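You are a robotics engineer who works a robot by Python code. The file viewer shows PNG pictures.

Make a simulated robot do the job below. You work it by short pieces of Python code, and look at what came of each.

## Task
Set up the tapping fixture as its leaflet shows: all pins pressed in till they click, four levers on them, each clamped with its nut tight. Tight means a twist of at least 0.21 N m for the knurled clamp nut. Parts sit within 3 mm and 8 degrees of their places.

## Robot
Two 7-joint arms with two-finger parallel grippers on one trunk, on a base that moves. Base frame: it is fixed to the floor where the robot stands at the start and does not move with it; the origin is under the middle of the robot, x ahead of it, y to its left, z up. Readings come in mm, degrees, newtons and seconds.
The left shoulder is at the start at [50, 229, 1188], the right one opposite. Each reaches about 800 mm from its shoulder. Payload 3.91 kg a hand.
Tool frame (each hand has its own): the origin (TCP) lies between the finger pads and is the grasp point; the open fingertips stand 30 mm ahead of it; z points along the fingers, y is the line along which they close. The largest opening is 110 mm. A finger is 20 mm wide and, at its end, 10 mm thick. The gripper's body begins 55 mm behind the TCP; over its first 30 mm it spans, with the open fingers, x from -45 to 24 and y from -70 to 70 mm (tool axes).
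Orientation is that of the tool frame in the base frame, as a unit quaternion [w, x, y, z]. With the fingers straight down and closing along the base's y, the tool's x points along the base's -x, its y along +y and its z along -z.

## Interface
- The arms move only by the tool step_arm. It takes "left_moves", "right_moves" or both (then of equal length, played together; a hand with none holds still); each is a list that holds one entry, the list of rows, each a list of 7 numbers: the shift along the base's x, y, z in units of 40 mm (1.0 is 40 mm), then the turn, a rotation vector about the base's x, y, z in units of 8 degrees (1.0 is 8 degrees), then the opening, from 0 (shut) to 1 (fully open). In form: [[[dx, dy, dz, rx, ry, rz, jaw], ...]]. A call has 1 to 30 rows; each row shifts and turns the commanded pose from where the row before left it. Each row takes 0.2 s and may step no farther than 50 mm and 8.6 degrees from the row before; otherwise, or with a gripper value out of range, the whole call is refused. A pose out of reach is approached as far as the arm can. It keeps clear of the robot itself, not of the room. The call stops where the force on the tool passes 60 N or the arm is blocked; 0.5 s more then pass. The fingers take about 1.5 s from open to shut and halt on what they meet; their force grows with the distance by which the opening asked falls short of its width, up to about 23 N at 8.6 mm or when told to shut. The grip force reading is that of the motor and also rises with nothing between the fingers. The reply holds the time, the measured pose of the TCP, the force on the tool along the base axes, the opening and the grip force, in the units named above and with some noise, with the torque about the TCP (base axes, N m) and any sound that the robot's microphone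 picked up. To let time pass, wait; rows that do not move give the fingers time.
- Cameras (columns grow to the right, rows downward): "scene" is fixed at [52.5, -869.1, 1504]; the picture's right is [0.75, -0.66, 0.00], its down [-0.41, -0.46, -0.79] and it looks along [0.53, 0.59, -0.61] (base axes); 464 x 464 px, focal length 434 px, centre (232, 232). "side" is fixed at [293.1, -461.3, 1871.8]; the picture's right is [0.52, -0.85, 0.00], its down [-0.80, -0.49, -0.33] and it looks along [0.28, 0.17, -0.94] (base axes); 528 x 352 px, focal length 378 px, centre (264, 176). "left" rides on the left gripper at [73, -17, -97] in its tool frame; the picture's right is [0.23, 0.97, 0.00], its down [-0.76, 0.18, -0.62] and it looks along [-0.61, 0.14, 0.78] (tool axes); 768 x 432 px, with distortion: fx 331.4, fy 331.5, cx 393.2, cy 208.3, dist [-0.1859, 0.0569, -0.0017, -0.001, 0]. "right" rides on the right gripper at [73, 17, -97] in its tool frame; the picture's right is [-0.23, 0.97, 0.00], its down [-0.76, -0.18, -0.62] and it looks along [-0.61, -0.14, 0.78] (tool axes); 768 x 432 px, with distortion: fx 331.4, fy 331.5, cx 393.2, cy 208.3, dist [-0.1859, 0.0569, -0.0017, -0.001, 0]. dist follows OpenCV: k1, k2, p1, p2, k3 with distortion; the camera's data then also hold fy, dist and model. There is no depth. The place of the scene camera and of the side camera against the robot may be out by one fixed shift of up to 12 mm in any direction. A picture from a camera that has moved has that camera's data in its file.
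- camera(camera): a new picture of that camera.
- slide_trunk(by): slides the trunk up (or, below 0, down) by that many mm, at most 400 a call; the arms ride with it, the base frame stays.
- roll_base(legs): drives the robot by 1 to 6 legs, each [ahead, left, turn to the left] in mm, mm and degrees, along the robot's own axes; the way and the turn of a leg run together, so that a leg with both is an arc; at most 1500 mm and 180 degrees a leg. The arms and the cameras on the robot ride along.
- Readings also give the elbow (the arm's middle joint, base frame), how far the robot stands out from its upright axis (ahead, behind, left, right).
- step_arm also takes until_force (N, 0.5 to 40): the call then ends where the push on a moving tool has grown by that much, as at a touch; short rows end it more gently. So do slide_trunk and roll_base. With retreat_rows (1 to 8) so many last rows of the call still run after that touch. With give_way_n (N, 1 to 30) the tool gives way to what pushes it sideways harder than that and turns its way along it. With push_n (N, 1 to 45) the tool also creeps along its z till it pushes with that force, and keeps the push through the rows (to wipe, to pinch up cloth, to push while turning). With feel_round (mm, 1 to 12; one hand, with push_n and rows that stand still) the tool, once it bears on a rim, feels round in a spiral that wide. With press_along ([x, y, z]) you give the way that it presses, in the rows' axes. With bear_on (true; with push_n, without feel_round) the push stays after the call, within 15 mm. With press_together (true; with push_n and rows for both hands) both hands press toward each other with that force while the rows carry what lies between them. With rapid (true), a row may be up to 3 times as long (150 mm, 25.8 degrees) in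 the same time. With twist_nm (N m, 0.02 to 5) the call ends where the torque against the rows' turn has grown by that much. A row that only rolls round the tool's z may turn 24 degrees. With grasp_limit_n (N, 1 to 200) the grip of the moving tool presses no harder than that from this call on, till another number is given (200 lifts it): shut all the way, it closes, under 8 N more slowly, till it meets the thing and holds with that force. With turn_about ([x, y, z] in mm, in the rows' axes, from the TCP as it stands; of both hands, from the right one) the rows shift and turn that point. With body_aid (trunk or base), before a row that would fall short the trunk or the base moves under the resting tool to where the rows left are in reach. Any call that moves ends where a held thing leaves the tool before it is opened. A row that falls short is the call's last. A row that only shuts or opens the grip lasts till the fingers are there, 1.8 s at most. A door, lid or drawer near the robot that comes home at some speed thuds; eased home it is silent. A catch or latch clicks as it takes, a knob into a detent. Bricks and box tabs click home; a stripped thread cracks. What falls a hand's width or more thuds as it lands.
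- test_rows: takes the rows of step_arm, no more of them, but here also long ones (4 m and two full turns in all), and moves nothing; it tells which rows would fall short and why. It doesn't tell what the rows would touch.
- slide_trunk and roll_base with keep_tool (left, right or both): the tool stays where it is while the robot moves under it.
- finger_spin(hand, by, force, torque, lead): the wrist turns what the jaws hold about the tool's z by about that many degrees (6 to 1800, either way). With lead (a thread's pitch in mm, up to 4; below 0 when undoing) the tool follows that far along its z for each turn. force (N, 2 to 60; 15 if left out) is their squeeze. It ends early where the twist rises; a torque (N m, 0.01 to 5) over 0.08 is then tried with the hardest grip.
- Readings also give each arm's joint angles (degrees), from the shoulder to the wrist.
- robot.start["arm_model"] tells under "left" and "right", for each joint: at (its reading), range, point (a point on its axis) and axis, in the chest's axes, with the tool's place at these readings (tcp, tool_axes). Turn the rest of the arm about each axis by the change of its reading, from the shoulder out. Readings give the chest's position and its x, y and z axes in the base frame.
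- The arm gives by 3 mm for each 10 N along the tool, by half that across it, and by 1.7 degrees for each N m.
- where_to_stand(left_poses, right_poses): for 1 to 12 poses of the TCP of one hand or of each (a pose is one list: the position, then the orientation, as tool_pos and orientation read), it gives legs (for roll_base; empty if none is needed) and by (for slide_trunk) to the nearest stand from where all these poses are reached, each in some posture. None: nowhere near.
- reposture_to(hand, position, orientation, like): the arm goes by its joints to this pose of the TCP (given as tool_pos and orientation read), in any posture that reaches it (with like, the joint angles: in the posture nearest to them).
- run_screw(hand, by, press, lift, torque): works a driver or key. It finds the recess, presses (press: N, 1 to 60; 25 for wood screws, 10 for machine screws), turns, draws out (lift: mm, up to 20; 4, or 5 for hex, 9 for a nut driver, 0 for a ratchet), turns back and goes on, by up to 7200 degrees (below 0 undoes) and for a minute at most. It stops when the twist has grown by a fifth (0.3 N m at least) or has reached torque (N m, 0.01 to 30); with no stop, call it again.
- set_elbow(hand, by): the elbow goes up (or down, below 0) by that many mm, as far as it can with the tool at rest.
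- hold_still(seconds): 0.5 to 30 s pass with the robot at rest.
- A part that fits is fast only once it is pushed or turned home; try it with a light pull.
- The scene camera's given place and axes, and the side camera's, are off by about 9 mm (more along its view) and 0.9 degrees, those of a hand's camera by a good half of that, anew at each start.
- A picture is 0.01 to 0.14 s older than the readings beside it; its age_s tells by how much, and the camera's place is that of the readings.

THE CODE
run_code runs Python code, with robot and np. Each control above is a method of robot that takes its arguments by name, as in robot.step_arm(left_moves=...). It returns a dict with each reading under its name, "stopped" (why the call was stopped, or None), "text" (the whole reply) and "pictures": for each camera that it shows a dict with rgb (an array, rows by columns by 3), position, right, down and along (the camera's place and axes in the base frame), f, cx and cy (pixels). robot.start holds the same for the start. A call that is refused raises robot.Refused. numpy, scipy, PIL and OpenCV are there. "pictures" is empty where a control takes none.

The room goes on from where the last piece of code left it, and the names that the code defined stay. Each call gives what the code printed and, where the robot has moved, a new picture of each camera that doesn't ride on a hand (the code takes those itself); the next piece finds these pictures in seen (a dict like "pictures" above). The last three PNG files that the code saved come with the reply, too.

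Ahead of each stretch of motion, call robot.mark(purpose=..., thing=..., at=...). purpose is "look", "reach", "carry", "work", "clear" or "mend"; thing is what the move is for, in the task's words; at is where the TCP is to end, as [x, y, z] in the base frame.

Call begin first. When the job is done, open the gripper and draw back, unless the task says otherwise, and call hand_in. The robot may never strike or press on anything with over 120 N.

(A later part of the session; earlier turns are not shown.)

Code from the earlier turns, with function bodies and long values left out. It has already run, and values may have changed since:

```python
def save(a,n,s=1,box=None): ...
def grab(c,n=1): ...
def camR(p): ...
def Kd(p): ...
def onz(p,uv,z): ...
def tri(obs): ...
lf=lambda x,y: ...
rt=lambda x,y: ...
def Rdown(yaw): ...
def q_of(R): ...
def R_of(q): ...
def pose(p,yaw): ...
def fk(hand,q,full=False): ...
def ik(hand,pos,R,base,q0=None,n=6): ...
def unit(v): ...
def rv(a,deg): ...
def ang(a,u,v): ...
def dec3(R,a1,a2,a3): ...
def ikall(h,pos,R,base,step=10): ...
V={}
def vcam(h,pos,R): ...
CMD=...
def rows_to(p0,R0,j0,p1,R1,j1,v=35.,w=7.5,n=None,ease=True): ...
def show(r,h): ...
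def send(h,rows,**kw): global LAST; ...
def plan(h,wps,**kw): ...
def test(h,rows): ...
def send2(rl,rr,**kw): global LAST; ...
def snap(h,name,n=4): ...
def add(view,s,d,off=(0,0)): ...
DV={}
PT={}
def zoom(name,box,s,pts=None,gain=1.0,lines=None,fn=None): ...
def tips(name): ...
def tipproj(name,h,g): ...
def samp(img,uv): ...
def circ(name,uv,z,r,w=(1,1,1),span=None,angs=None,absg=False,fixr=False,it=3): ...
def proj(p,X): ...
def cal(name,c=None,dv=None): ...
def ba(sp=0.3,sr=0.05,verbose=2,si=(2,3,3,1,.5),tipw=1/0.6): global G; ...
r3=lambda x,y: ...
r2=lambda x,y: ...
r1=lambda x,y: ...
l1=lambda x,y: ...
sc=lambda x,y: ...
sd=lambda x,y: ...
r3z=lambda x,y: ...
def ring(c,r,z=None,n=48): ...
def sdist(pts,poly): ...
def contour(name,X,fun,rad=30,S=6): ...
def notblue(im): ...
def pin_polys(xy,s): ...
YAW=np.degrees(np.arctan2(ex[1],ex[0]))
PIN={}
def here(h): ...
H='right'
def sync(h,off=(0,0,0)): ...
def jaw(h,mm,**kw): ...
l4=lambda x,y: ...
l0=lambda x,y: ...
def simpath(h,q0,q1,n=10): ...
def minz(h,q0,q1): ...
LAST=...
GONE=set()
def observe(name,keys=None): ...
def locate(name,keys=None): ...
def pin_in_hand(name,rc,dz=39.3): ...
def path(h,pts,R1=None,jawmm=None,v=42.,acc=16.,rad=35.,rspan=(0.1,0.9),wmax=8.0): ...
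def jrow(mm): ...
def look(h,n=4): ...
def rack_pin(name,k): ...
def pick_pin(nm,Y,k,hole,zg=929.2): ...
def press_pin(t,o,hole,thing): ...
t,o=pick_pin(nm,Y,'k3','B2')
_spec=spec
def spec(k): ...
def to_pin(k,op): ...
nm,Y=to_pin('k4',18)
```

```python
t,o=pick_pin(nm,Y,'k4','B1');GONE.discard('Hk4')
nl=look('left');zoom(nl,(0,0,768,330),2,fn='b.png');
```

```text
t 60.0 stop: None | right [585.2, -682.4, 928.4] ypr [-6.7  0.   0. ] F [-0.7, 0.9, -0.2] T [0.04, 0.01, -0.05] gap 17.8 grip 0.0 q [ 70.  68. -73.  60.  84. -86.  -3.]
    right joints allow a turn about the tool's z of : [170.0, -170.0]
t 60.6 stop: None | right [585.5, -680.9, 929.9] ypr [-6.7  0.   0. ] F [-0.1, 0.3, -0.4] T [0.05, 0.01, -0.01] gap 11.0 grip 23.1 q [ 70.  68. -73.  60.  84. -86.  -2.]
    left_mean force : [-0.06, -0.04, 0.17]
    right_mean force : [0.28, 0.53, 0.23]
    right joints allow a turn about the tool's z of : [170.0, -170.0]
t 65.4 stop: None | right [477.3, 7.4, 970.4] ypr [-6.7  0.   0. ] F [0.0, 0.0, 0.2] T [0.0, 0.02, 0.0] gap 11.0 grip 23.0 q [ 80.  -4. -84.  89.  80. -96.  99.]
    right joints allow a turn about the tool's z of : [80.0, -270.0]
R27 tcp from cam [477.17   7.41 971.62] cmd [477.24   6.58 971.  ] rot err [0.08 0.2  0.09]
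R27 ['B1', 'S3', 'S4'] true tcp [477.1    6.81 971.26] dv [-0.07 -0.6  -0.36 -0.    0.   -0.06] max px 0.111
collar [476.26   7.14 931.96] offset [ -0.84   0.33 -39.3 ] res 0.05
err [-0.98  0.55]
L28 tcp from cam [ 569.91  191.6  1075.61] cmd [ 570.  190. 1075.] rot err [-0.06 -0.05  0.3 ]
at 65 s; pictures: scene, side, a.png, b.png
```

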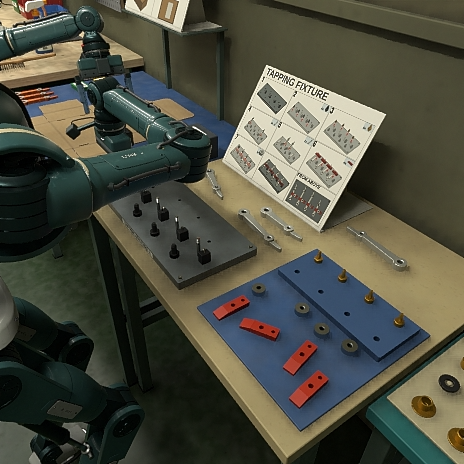

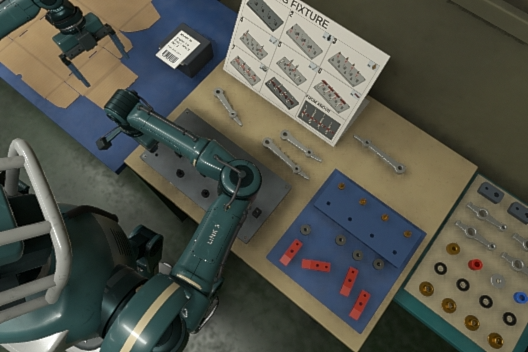

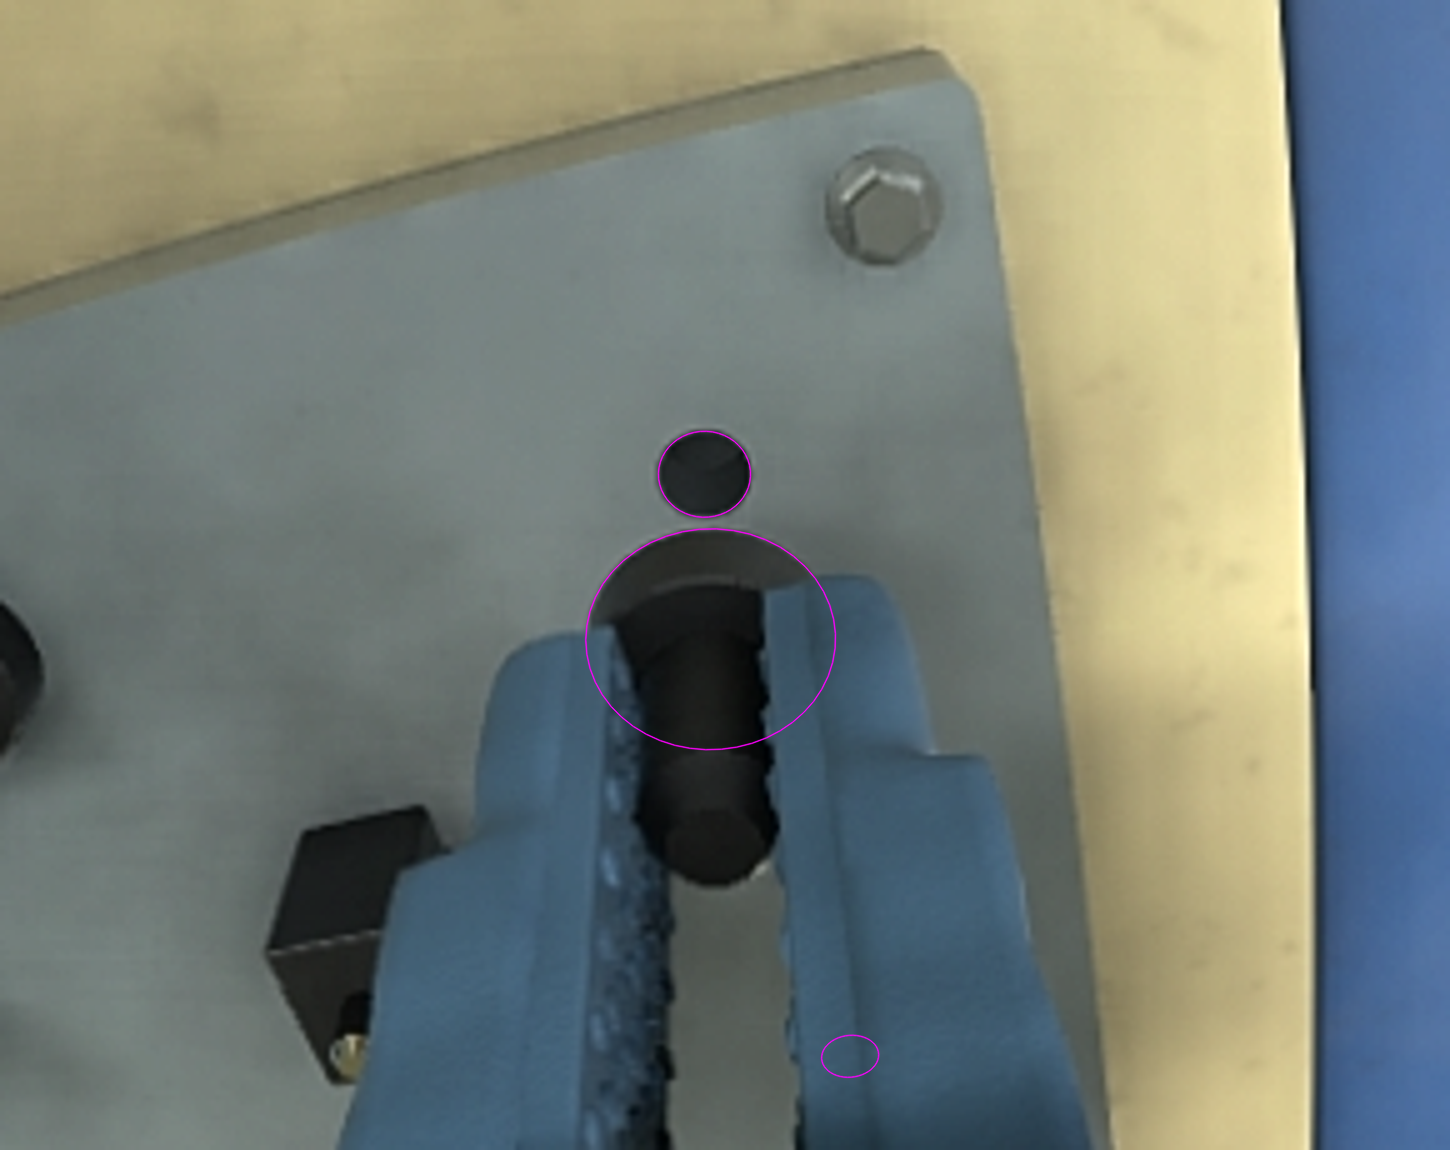

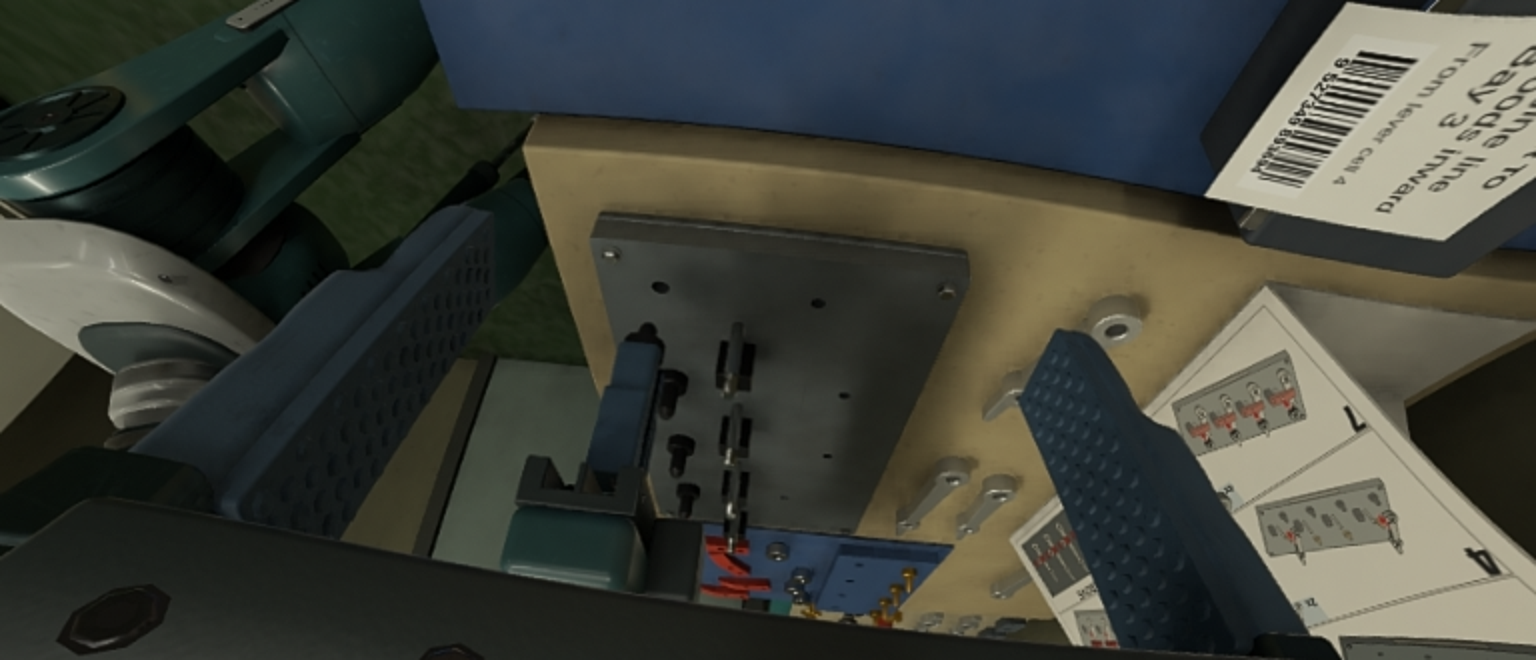

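```python
def press_pin(t,o,hole,thing):
    CMD[H]['p']=t.copy();xy=(PT[hole]-o)[:2]
    r=send(H,path(H,[[*xy,t[2]-12],[*xy,946]],acc=8,rad=6)+[[0,0,-2.7/40,0,0,0,0]]*3)
    assert r[H+'_contact_force'][2]<6,'not in hole'
    robot.mark(purpose='work',thing=thing,at=[*xy,931])
    r=send(H,[[0,0,-2.55/40,0,0,0,0]]*8)
    assert 'snap' in str(r.get('heard')) and not r['stopped'],'no snap'
    d=933.2-CMD[H]['p'][2]
    r=send(H,[[0,0,d/40*k,0,0,0,0] for k in (.45,.35,.2)])
    assert r[H+'_contact_force'][2]<-2 and r[H+'_tool_pos'][2]<933,'pull unclear'
    GONE.add(hole)
press_pin(t,o,'B1','black pin')
nm,Y=to_pin('g1',15)
```

```text
t 67.0 stop: None | right [478.4, 6.5, 939.9] ypr [-6.7  0.   0. ] F [0.5, -0.1, 3.1] T [-0.04, 0.0, 0.02] gap 11.0 grip 22.9 q [ 77.  -4. -87.  88.  77. -93.  98.]
    right joints allow a turn about the tool's z of : [80.0, -270.0]
t 68.8 stop: None | right [477.6, 6.6, 930.8] ypr [-6.7 -0.1  0.1] F [0.2, -3.8, 29.1] T [-0.19, 0.1, 0.03] gap 11.1 grip 22.8 q [ 76.  -4. -88.  88.  76. -92.  98.]
    right joints allow a turn about the tool's z of : [90.0, -270.0]
    heard : snap
t 69.7 stop: None | right [477.7, 6.7, 930.8] ypr [-6.8  0.2 -0. ] F [-0.3, 0.4, -7.8] T [0.06, -0.04, 0.02] gap 11.1 grip 22.9 q [ 76.  -4. -88.  88.  76. -93.  98.]
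    right joints allow a turn about the tool's z of : [80.0, -270.0]
t 70.7 stop: None | right [477.9, 6.7, 931.2] ypr [-6.8  0.2 -0. ] F [-0.7, 0.1, 0.4] T [0.02, 0.01, 0.0] gap 17.6 grip 0.0 q [ 76.  -4. -88.  88.  76. -93.  98.]
    left_mean force : [0.19, 0.07, 0.48]
    right_mean force : [-0.01, -0.03, -0.38]
    right joints allow a turn about the tool's z of : [80.0, -270.0]
t 74.6 stop: None | right [668.9, -479.3, 959.9] ypr [-6.8  0.2 -0. ] F [-0.1, 0.7, -0.1] T [0.02, -0.01, -0.02] gap 14.9 grip 0.1 q [ 78.  49. -76.  69.  81. -92.  25.]
    right joints allow a turn about the tool's z of : [150.0, -190.0]
R29 tcp from cam [ 669.05 -481.01  960.86] cmd [ 669.18 -480.26  960.  ] rot err [0.03 0.11 0.14]
R29 ['Hk2', 'Hk3'] true tcp [ 669.55 -480.48  960.3 ] dv [ 0.5   0.54 -0.56  0.   -0.01  0.04] max px 0.069
rack pin seen [ 671.85 -481.56  889.6 ] diff [ 2.67 -1.3   0.  ] res 0.09
at 75 s; pictures: scene, side, a.png
```

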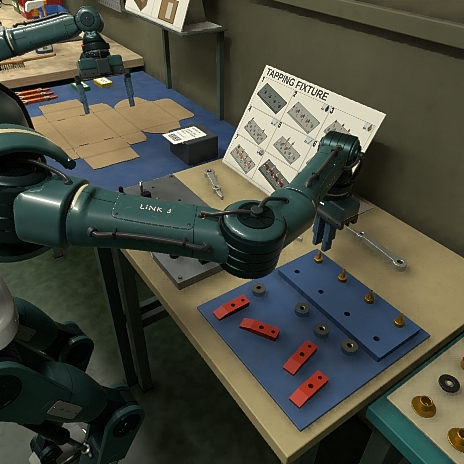

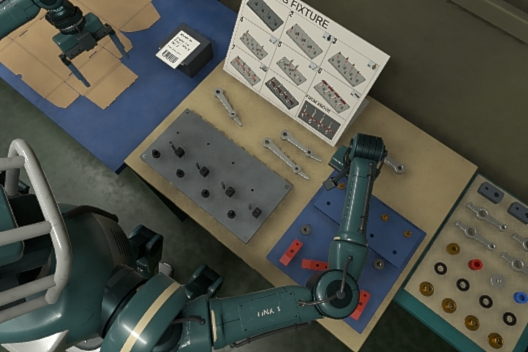

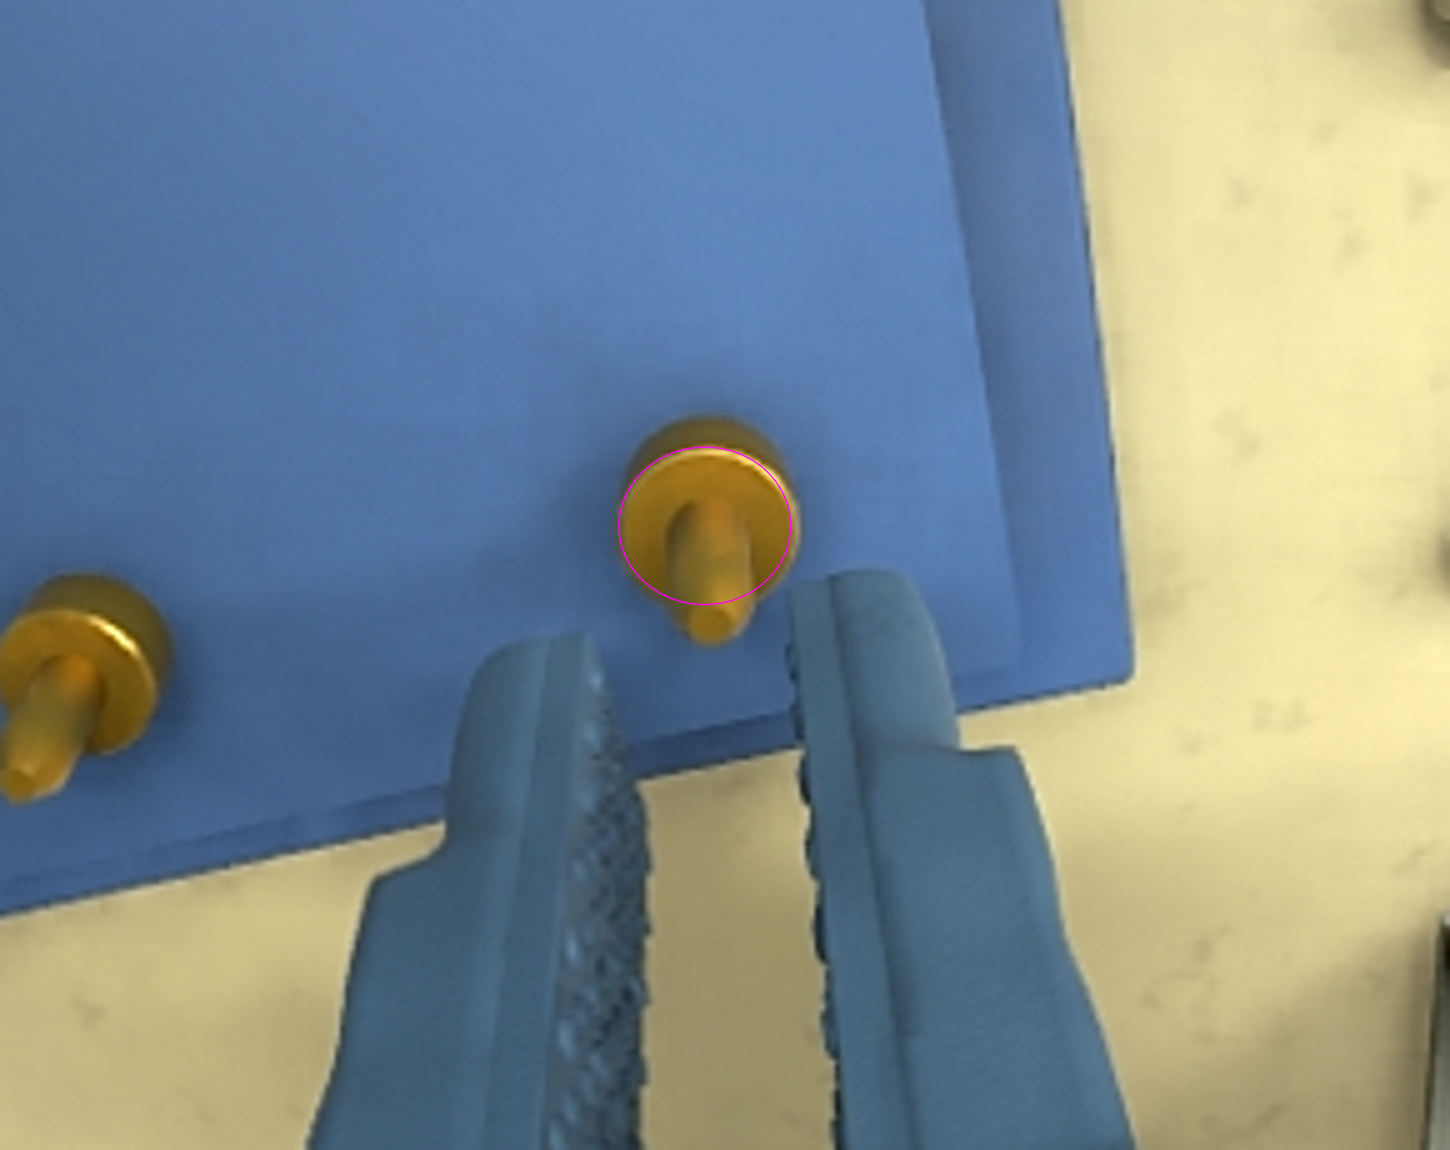

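```python
def arcfit(name,X,rc,half=54):
    c=cal(name);a0=np.degrees(np.arctan2(*(c['position']-X)[1::-1]))
    kw=dict(absg=True,span=2.5) if rc>10 else dict(w=(-.3,0,1),span=2.0)
    return circ(name,proj(c,X)[0],X[2],rc,angs=a0+np.arange(-half,half+1,3),fixr=True,it=4,**kw)
def rack_pin(name,k):
    X=np.r_[PIN[k],889.6];uv,Y,r,e=arcfit(name,X,11 if k[0]=='k' else 9)
    print('rack pin seen',Y,'diff',Y-X,'res',round(e,2));return Y
def pin_in_hand(name,rc,dz=39.3):
    p=V[name];d=DV.get(name,np.zeros(6));t=p['tcp']+d[:3];X=t+p['Rt']@[0,0,dz]
    uv,Y,r,e=arcfit(name,X,rc,42)
    print('collar',Y,'offset',Y-t,'res',round(e,2));return Y-t
Yw=rack_pin(nm,'g1');Y=Yw-DV[nm][:3]
zoom(nm,(350,85,440,165),12,lines=[ring(Yw,9),ring(Yw,9,898.6),ring(Yw,2.2,917.5)],gain=1.3,fn='a.png');
```

```text
rack pin seen [ 668.86 -480.19  889.6 ] diff [-0.32  0.07  0.  ] res 0.03
at 75 s; pictures: a.png
```

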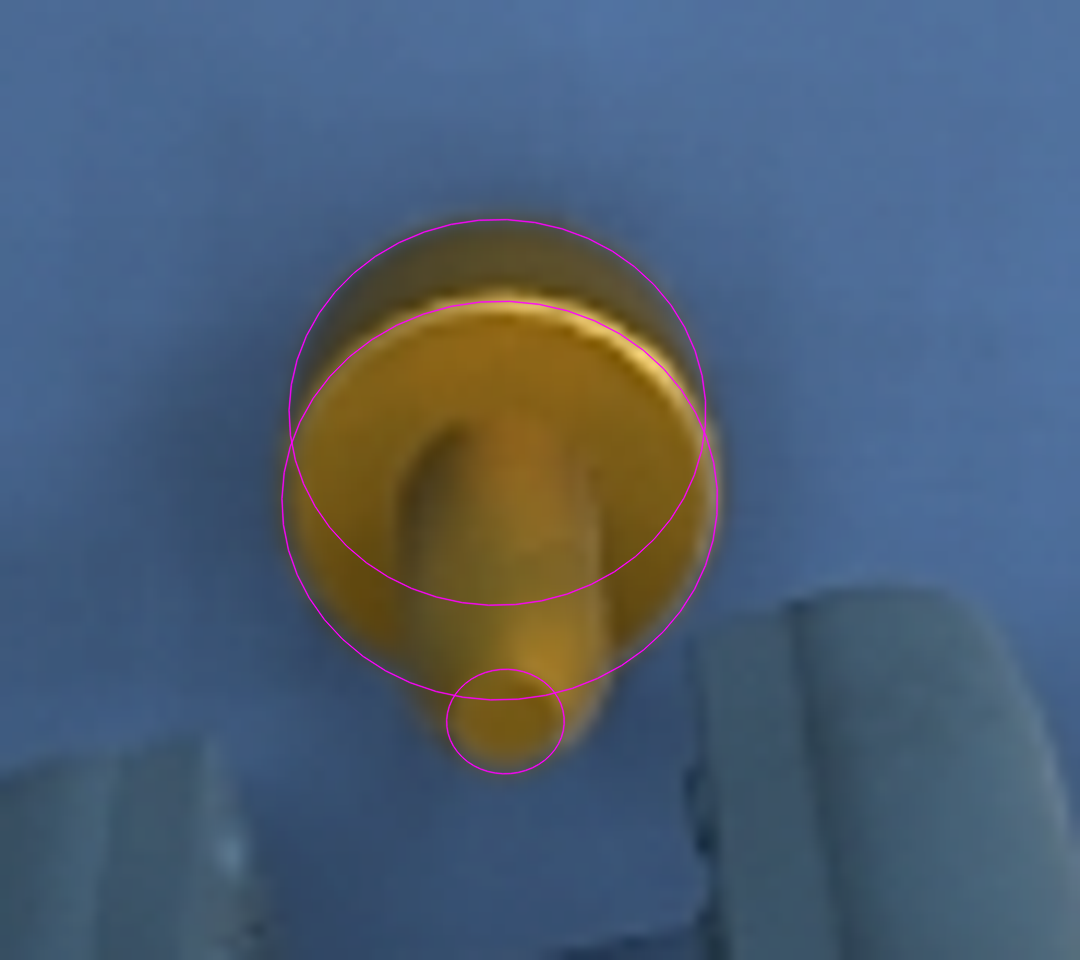

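```python
t,o=pick_pin(nm,Y,'g1','S1',zg=929.0);GONE.discard('Hg1')
```

```text
t 75.9 stop: None | right [670.4, -479.4, 929.5] ypr [-6.8  0.2 -0. ] F [-0.1, -0.6, -0.3] T [-0.04, -0.02, -0.01] gap 14.9 grip 0.0 q [ 75.  49. -77.  68.  80. -88.  25.]
    right joints allow a turn about the tool's z of : [150.0, -190.0]
t 76.4 stop: None | right [670.4, -479.3, 929.3] ypr [-6.8  0.2 -0. ] F [-0.6, 0.5, -1.5] T [0.0, -0.02, -0.02] gap 6.8 grip 23.0 q [ 75.  49. -77.  68.  80. -88.  25.]
    left_mean force : [-0.25, 0.05, 0.06]
    right_mean force : [-0.35, 0.02, 0.09]
    right joints allow a turn about the tool's z of : [150.0, -190.0]
t 80.3 stop: None | right [565.2, -3.2, 970.6] ypr [-6.8  0.   0.2] F [-0.2, 0.2, -0.6] T [0.01, -0.01, -0.03] gap 6.8 grip 23.6 q [ 81.  -5. -83.  72.  79. -95.  82.]
    right joints allow a turn about the tool's z of : [90.0, -250.0]
R30 tcp from cam [565.65  -4.52 973.15] cmd [564.72  -3.87 971.  ] rot err [ 0.13 -0.01  0.17]
R30 ['S1'] true tcp [564.78  -3.82 971.65] dv [-0.87  0.7  -1.5   0.    0.01 -0.  ] max px 0.027
collar [564.53  -3.41 932.35] offset [ -0.25   0.4  -39.3 ] res 0.01
err [-0.2   0.45]
at 80 s; pictures: scene, side, a.png
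```

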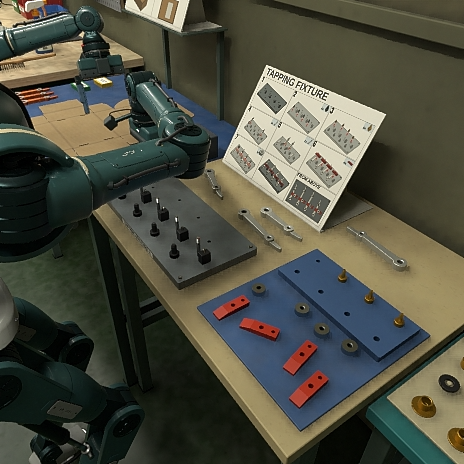

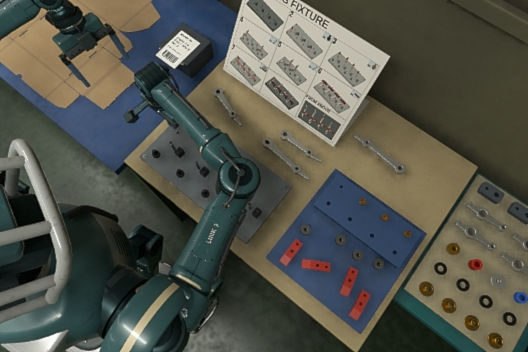

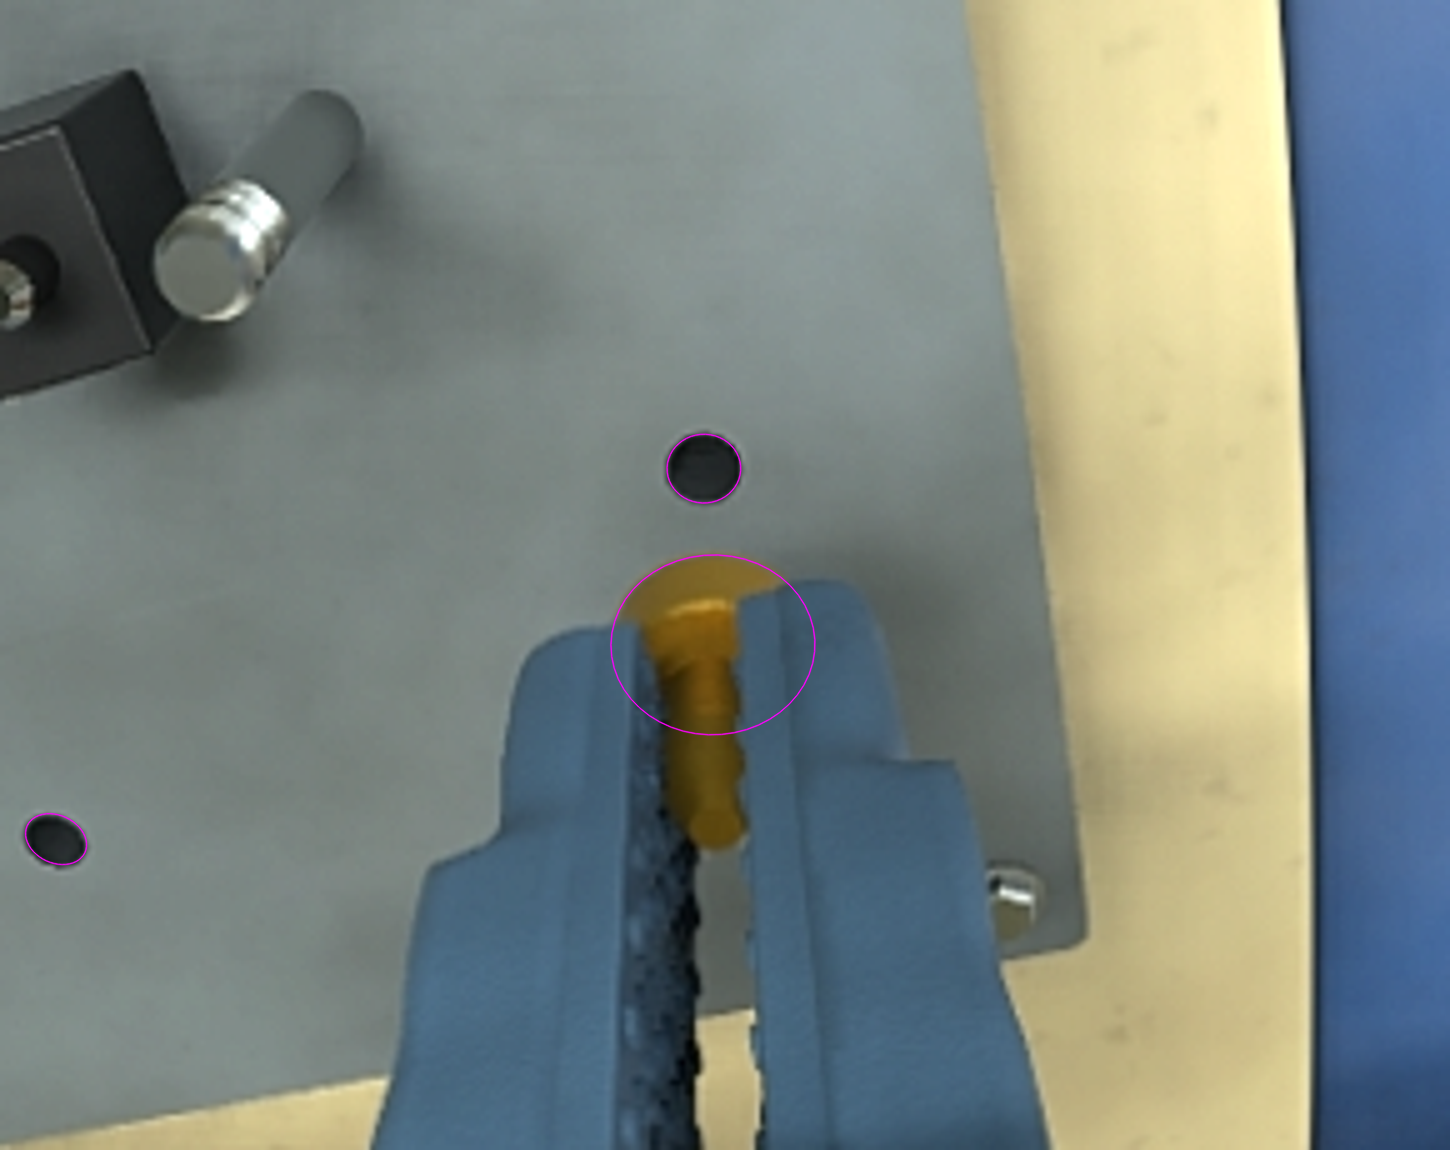

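```python
_loc=locate
def locate(name,keys=None):
    import io,contextlib
    p=V[name]
    if name not in DV: DV[name]=np.r_[(p['meas']-p['tcp'])/2,0,0,0]
    with contextlib.redirect_stdout(io.StringIO()): _loc(name,keys)
    return _loc(name,keys)
t=locate('R30');o=pin_in_hand('R30',9)
press_pin(t,o,'S1','brass pin')
nm,Y=to_pin('g2',15)
```

```text
R30 ['S1', 'S2', 'S3', 'S4'] true tcp [564.84  -3.88 971.34] dv [-0.81  0.63 -1.81  0.04  0.   -0.09] max px 0.1785
collar [564.59  -3.46 932.04] offset [ -0.25   0.43 -39.3 ] res 0.01
t 82.2 stop: None | right [565.5, -4.0, 939.2] ypr [-6.8  0.   0.2] F [-0.2, 0.8, 1.6] T [-0.02, 0.0, -0.01] gap 6.8 grip 22.8 q [ 78.  -5. -85.  71.  77. -92.  81.]
    right joints allow a turn about the tool's z of : [90.0, -250.0]
t 83.9 stop: None | right [563.8, -3.0, 931.3] ypr [-6.7 -0.1  0.1] F [-1.2, -3.8, 27.2] T [-0.2, 0.1, -0.03] gap 6.9 grip 22.8 q [ 77.  -5. -85.  70.  76. -91.  81.]
    right joints allow a turn about the tool's z of : [90.0, -250.0]
    heard : snap
t 84.7 stop: None | right [564.0, -3.0, 931.4] ypr [-6.7  0.   0. ] F [0.2, -0.1, -3.8] T [0.0, -0.03, 0.02] gap 6.9 grip 22.9 q [ 77.  -5. -85.  70.  76. -92.  81.]
    right joints allow a turn about the tool's z of : [90.0, -250.0]
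t 85.7 stop: None | right [564.1, -3.0, 931.7] ypr [-6.7  0.   0.1] F [-0.6, 0.7, 0.0] T [-0.02, 0.03, -0.01] gap 14.8 grip 0.1 q [ 77.  -5. -85.  70.  76. -91.  81.]
    left_mean force : [0.06, 0.2, -0.09]
    right_mean force : [-0.16, -0.13, 0.13]
    right joints allow a turn about the tool's z of : [90.0, -250.0]
t 89.8 stop: None | right [661.3, -550.3, 960.3] ypr [-6.7  0.   0.1] F [0.3, -0.3, 0.2] T [-0.01, 0.0, 0.02] gap 14.8 grip 0.1 q [ 78.  54. -74.  63.  81. -91.  15.]
    right joints allow a turn about the tool's z of : [160.0, -180.0]
R31 tcp from cam [ 659.85 -551.54  960.11] cmd [ 660.74 -549.85  960.  ] rot err [0.12 0.11 0.16]
R31 ['Hk3', 'Hk4', 'Hg1'] true tcp [ 660.37 -551.6   960.27] dv [ 0.52 -0.06  0.16  0.02 -0.01 -0.02] max px 0.11249999999999999
rack pin seen [ 660.91 -549.81  889.6 ] diff [0.16 0.04 0.  ] res 0.03
at 90 s; pictures: scene, side, a.png
```

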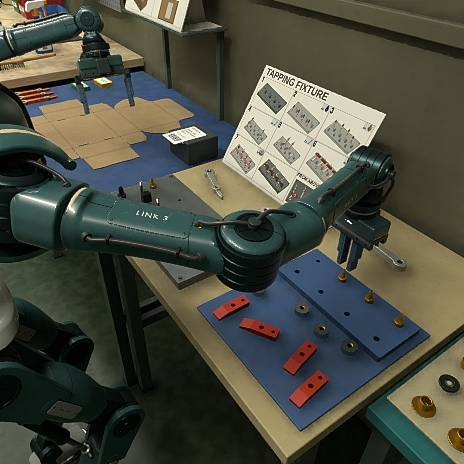

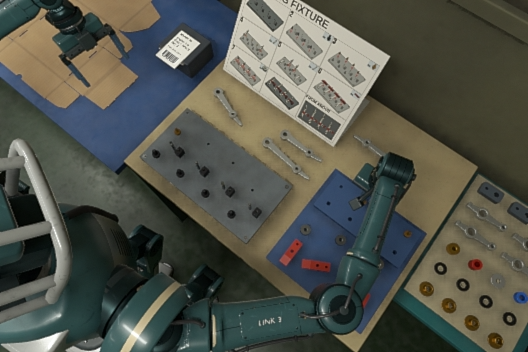

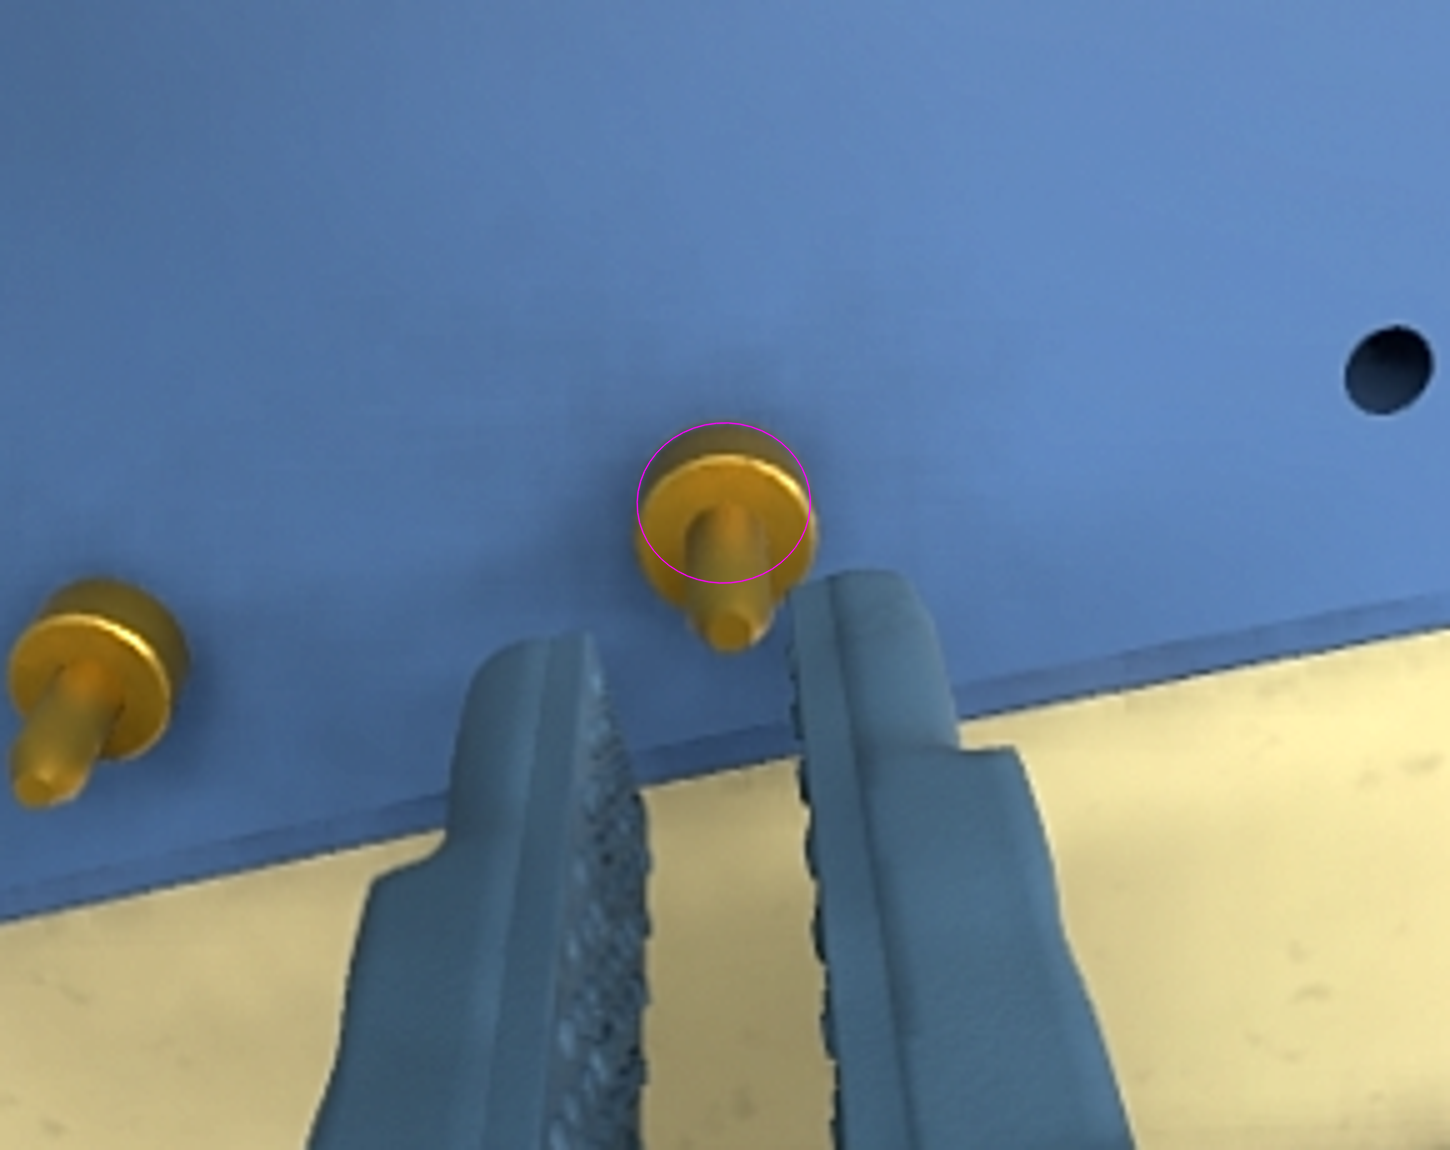

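```python
t,o=pick_pin(nm,Y,'g2','S2',zg=929.0);GONE.discard('Hg2')
assert np.linalg.norm(o[:2])<1.5 and np.linalg.norm((t+o-PT['S2'])[:2])<2.5
press_pin(t,o,'S2','brass pin')
nm,Y=to_pin('g3',15)
```

```text
t 90.8 stop: None | right [662.6, -547.6, 929.6] ypr [-6.7  0.1  0.1] F [0.0, 0.4, -0.1] T [-0.01, 0.03, -0.03] gap 14.8 grip 0.1 q [ 74.  53. -74.  62.  80. -88.  14.]
    right joints allow a turn about the tool's z of : [160.0, -180.0]
t 91.4 stop: None | right [661.3, -547.6, 929.8] ypr [-6.7  0.1  0.1] F [-0.6, -1.0, -0.3] T [-0.04, 0.08, 0.0] gap 6.5 grip 23.1 q [ 74.  53. -74.  62.  80. -88.  14.]
    left_mean force : [-0.26, 0.2, 0.23]
    right_mean force : [-0.24, -0.79, 0.27]
    right joints allow a turn about the tool's z of : [160.0, -180.0]
t 95.0 stop: None | right [581.7, -95.7, 973.2] ypr [-6.7  0.   0.1] F [0.5, -0.1, -0.8] T [-0.03, 0.01, 0.0] gap 6.5 grip 23.2 q [ 80.  11. -81.  84.  79. -96.  78.]
    right joints allow a turn about the tool's z of : [100.0, -250.0]
R32 tcp from cam [581.3  -95.09 971.35] cmd [581.57 -98.49 971.  ] rot err [ 0.17 -0.02  0.22]
R32 ['S2', 'S3', 'S4', 'Hk1', 'Hg1'] true tcp [581.23 -95.62 972.36] dv [-0.07 -0.53  1.01  0.04  0.01 -0.1 ] max px 0.12
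collar [581.   -95.36 933.06] offset [ -0.23   0.26 -39.3 ] res 0.03
err [-0.57  3.13]
Traceback (most recent call last):
  File "code40", line 3, in <module>
    assert np.linalg.norm(o[:2])<1.5 and np.linalg.norm((t+o-PT['S2'])[:2])<2.5
           ^^^^^^^^^^^^^^^^^^^^^^^^^^^^^^^^^^^^^^^^^^^^^^^^^^^^^^^^^^^^^^^^^^^^
AssertionError
at 95 s; pictures: scene, side, a.png
```

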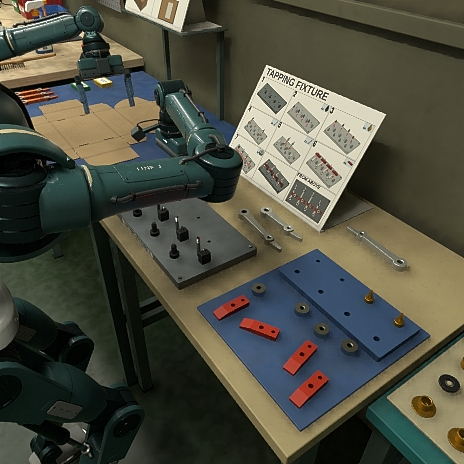

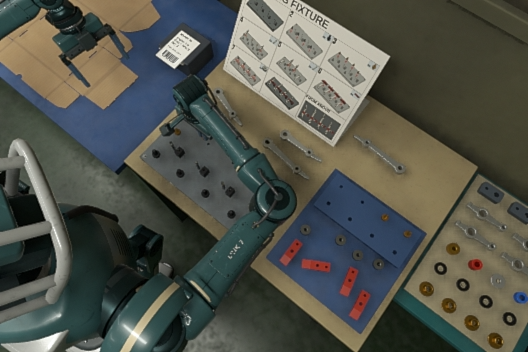

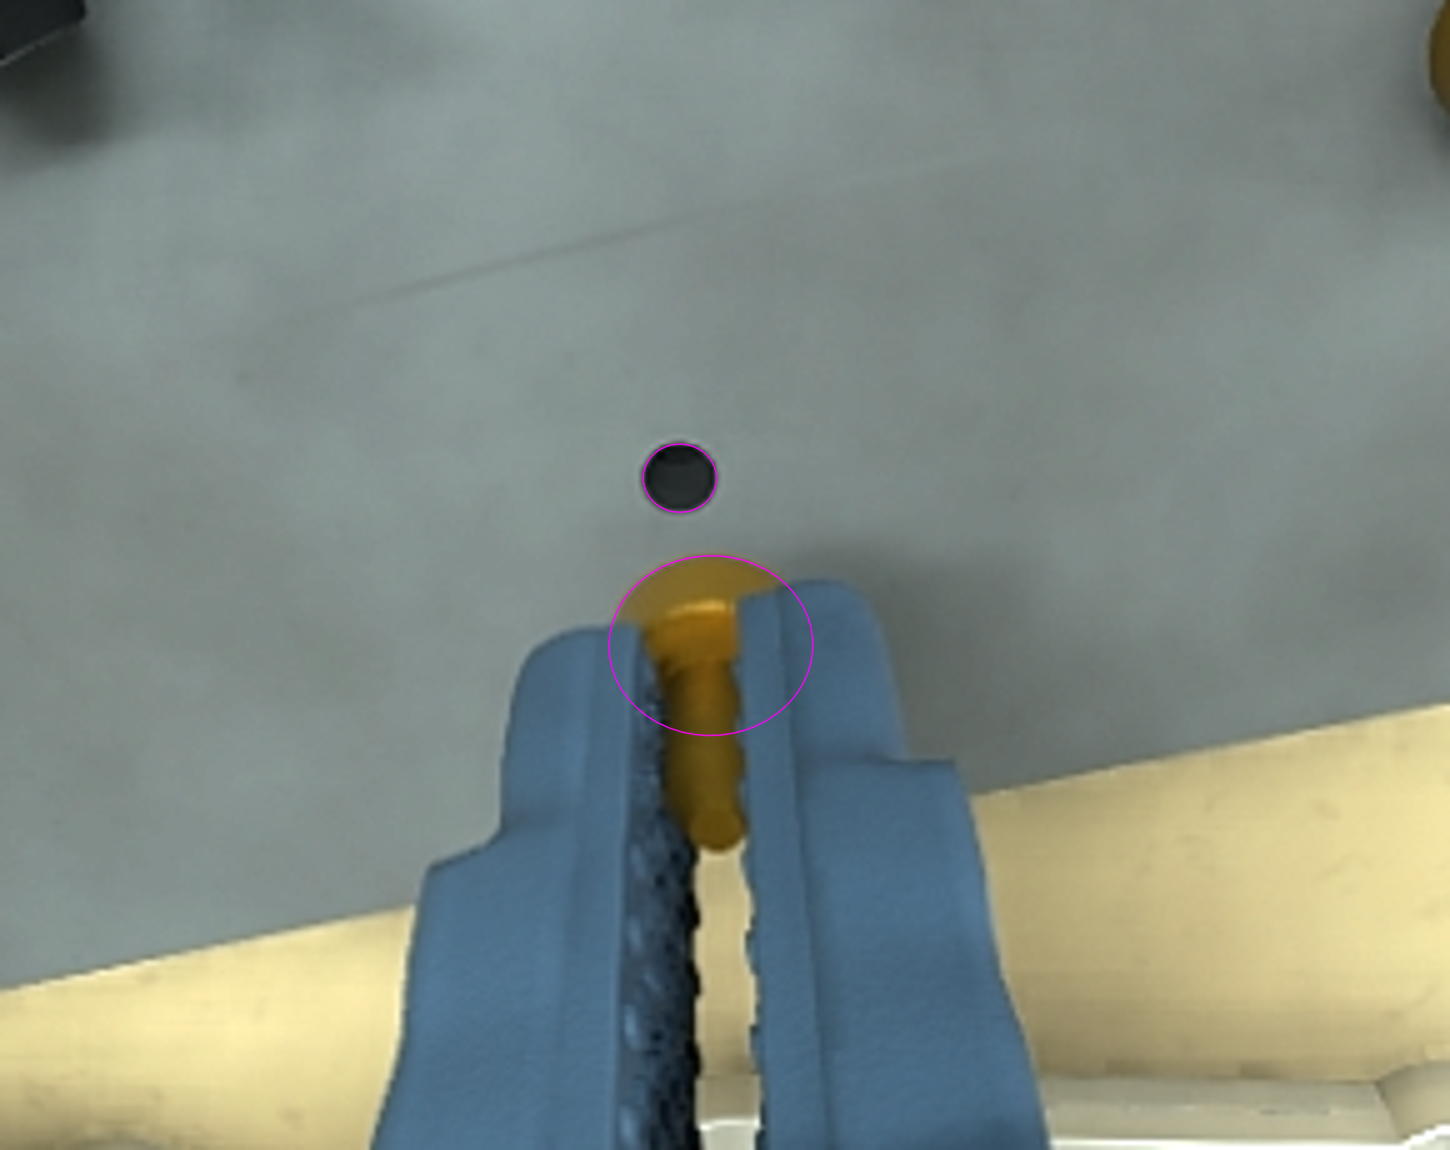

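```python
def press_pin(t,o,hole,thing):
    CMD[H]['p']=0.75*t+0.25*CMD[H]['p'];xy=(PT[hole]-o)[:2]
    send(H,path(H,[[*xy,t[2]-12],[*xy,947]],acc=8,rad=6))
    n2=look(H,3);t2=locate(n2);e=(t2+o-PT[hole])[:2];print('err',e);assert np.linalg.norm(e)<1.6
    CMD[H]['p']=t2.copy()
    r=send(H,[[-e[0]/40,-e[1]/40,(945-t2[2])/40,0,0,0,0]]+[[0,0,-3.5/40,0,0,0,0]]*2)
    assert r[H+'_contact_force'][2]<6,'not in hole'
    robot.mark(purpose='work',thing=thing,at=[*xy,931])
    r=send(H,[[0,0,-2.6/40,0,0,0,0]]*8)
    assert 'snap' in str(r.get('heard')) and not r['stopped'],'no snap'
    d=933.2-CMD[H]['p'][2]
    r=send(H,[[0,0,d/40*k,0,0,0,0] for k in (.45,.35,.2)])
    assert r[H+'_contact_force'][2]<-2 and r[H+'_tool_pos'][2]<933,'pull unclear'
    GONE.add(hole)
press_pin(t,o,'S2','brass pin')
nm,Y=to_pin('g3',15)
```

```text
t 96.2 stop: None | right [582.6, -97.4, 945.7] ypr [-6.7  0.   0.1] F [-0.8, -0.3, 0.3] T [0.01, -0.02, -0.02] gap 6.5 grip 23.0 q [ 78.  12. -82.  84.  77. -94.  78.]
    right joints allow a turn about the tool's z of : [100.0, -250.0]
R33 tcp from cam [581.84 -99.16 946.58] cmd [581.8  -98.75 947.  ] rot err [0.15 0.04 0.11]
R33 ['S2', 'S3', 'S4', 'Hg1'] true tcp [582.37 -98.73 946.41] dv [ 0.53  0.43 -0.17  0.01  0.    0.  ] max px 0.105
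err [0.57 0.02]
t 97.1 stop: None | right [581.5, -98.1, 939.5] ypr [-6.8 -0.1  0.1] F [-0.5, -0.3, 3.9] T [-0.04, -0.02, 0.0] gap 6.5 grip 23.5 q [ 77.  12. -82.  84.  77. -93.  78.]
    right joints allow a turn about the tool's z of : [100.0, -250.0]
t 99.0 stop: None | right [581.6, -98.1, 931.4] ypr [-6.7 -0.2  0.2] F [-3.1, -4.0, 27.7] T [-0.17, 0.19, -0.01] gap 6.5 grip 23.1 q [ 76.  11. -83.  83.  76. -92.  77.]
    right joints allow a turn about the tool's z of : [110.0, -250.0]
    heard : snap
t 99.8 stop: None | right [581.8, -98.0, 931.4] ypr [-6.4  0.1  0.1] F [-1.2, 0.0, -4.3] T [0.02, -0.06, 0.01] gap 6.5 grip 23.1 q [ 76.  11. -82.  84.  76. -93.  78.]
    right joints allow a turn about the tool's z of : [100.0, -250.0]
t 100.8 stop: None | right [581.9, -98.1, 931.7] ypr [-6.8  0.   0.2] F [0.1, 0.5, 0.1] T [0.01, 0.0, 0.02] gap 14.7 grip 0.2 q [ 76.  11. -82.  83.  76. -93.  77.]
    left_mean force : [0.14, 0.01, -0.26]
    right_mean force : [-0.26, -0.09, -0.21]
    right joints allow a turn about the tool's z of : [100.0, -250.0]
t 104.6 stop: None | right [654.0, -618.8, 961.0] ypr [-6.5  0.   0.2] F [0.3, 0.5, -0.4] T [0.0, -0.03, 0.04] gap 14.7 grip 0.1 q [ 78.  55. -73.  52.  80. -91.   2.]
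    right joints allow a turn about the tool's z of : [170.0, -170.0]
R34 tcp from cam [ 652.77 -621.28  961.11] cmd [ 652.63 -619.48  960.  ] rot err [0.17 0.1  0.15]
R34 ['Hk4', 'Hg1', 'Hg2'] true tcp [ 652.84 -620.79  960.74] dv [ 0.07  0.49 -0.37  0.01  0.01  0.04] max px 0.1965
rack pin seen [ 652.68 -619.35  889.6 ] diff [0.05 0.13 0.  ] res 0.04
at 105 s; pictures: scene, side, a.png
```

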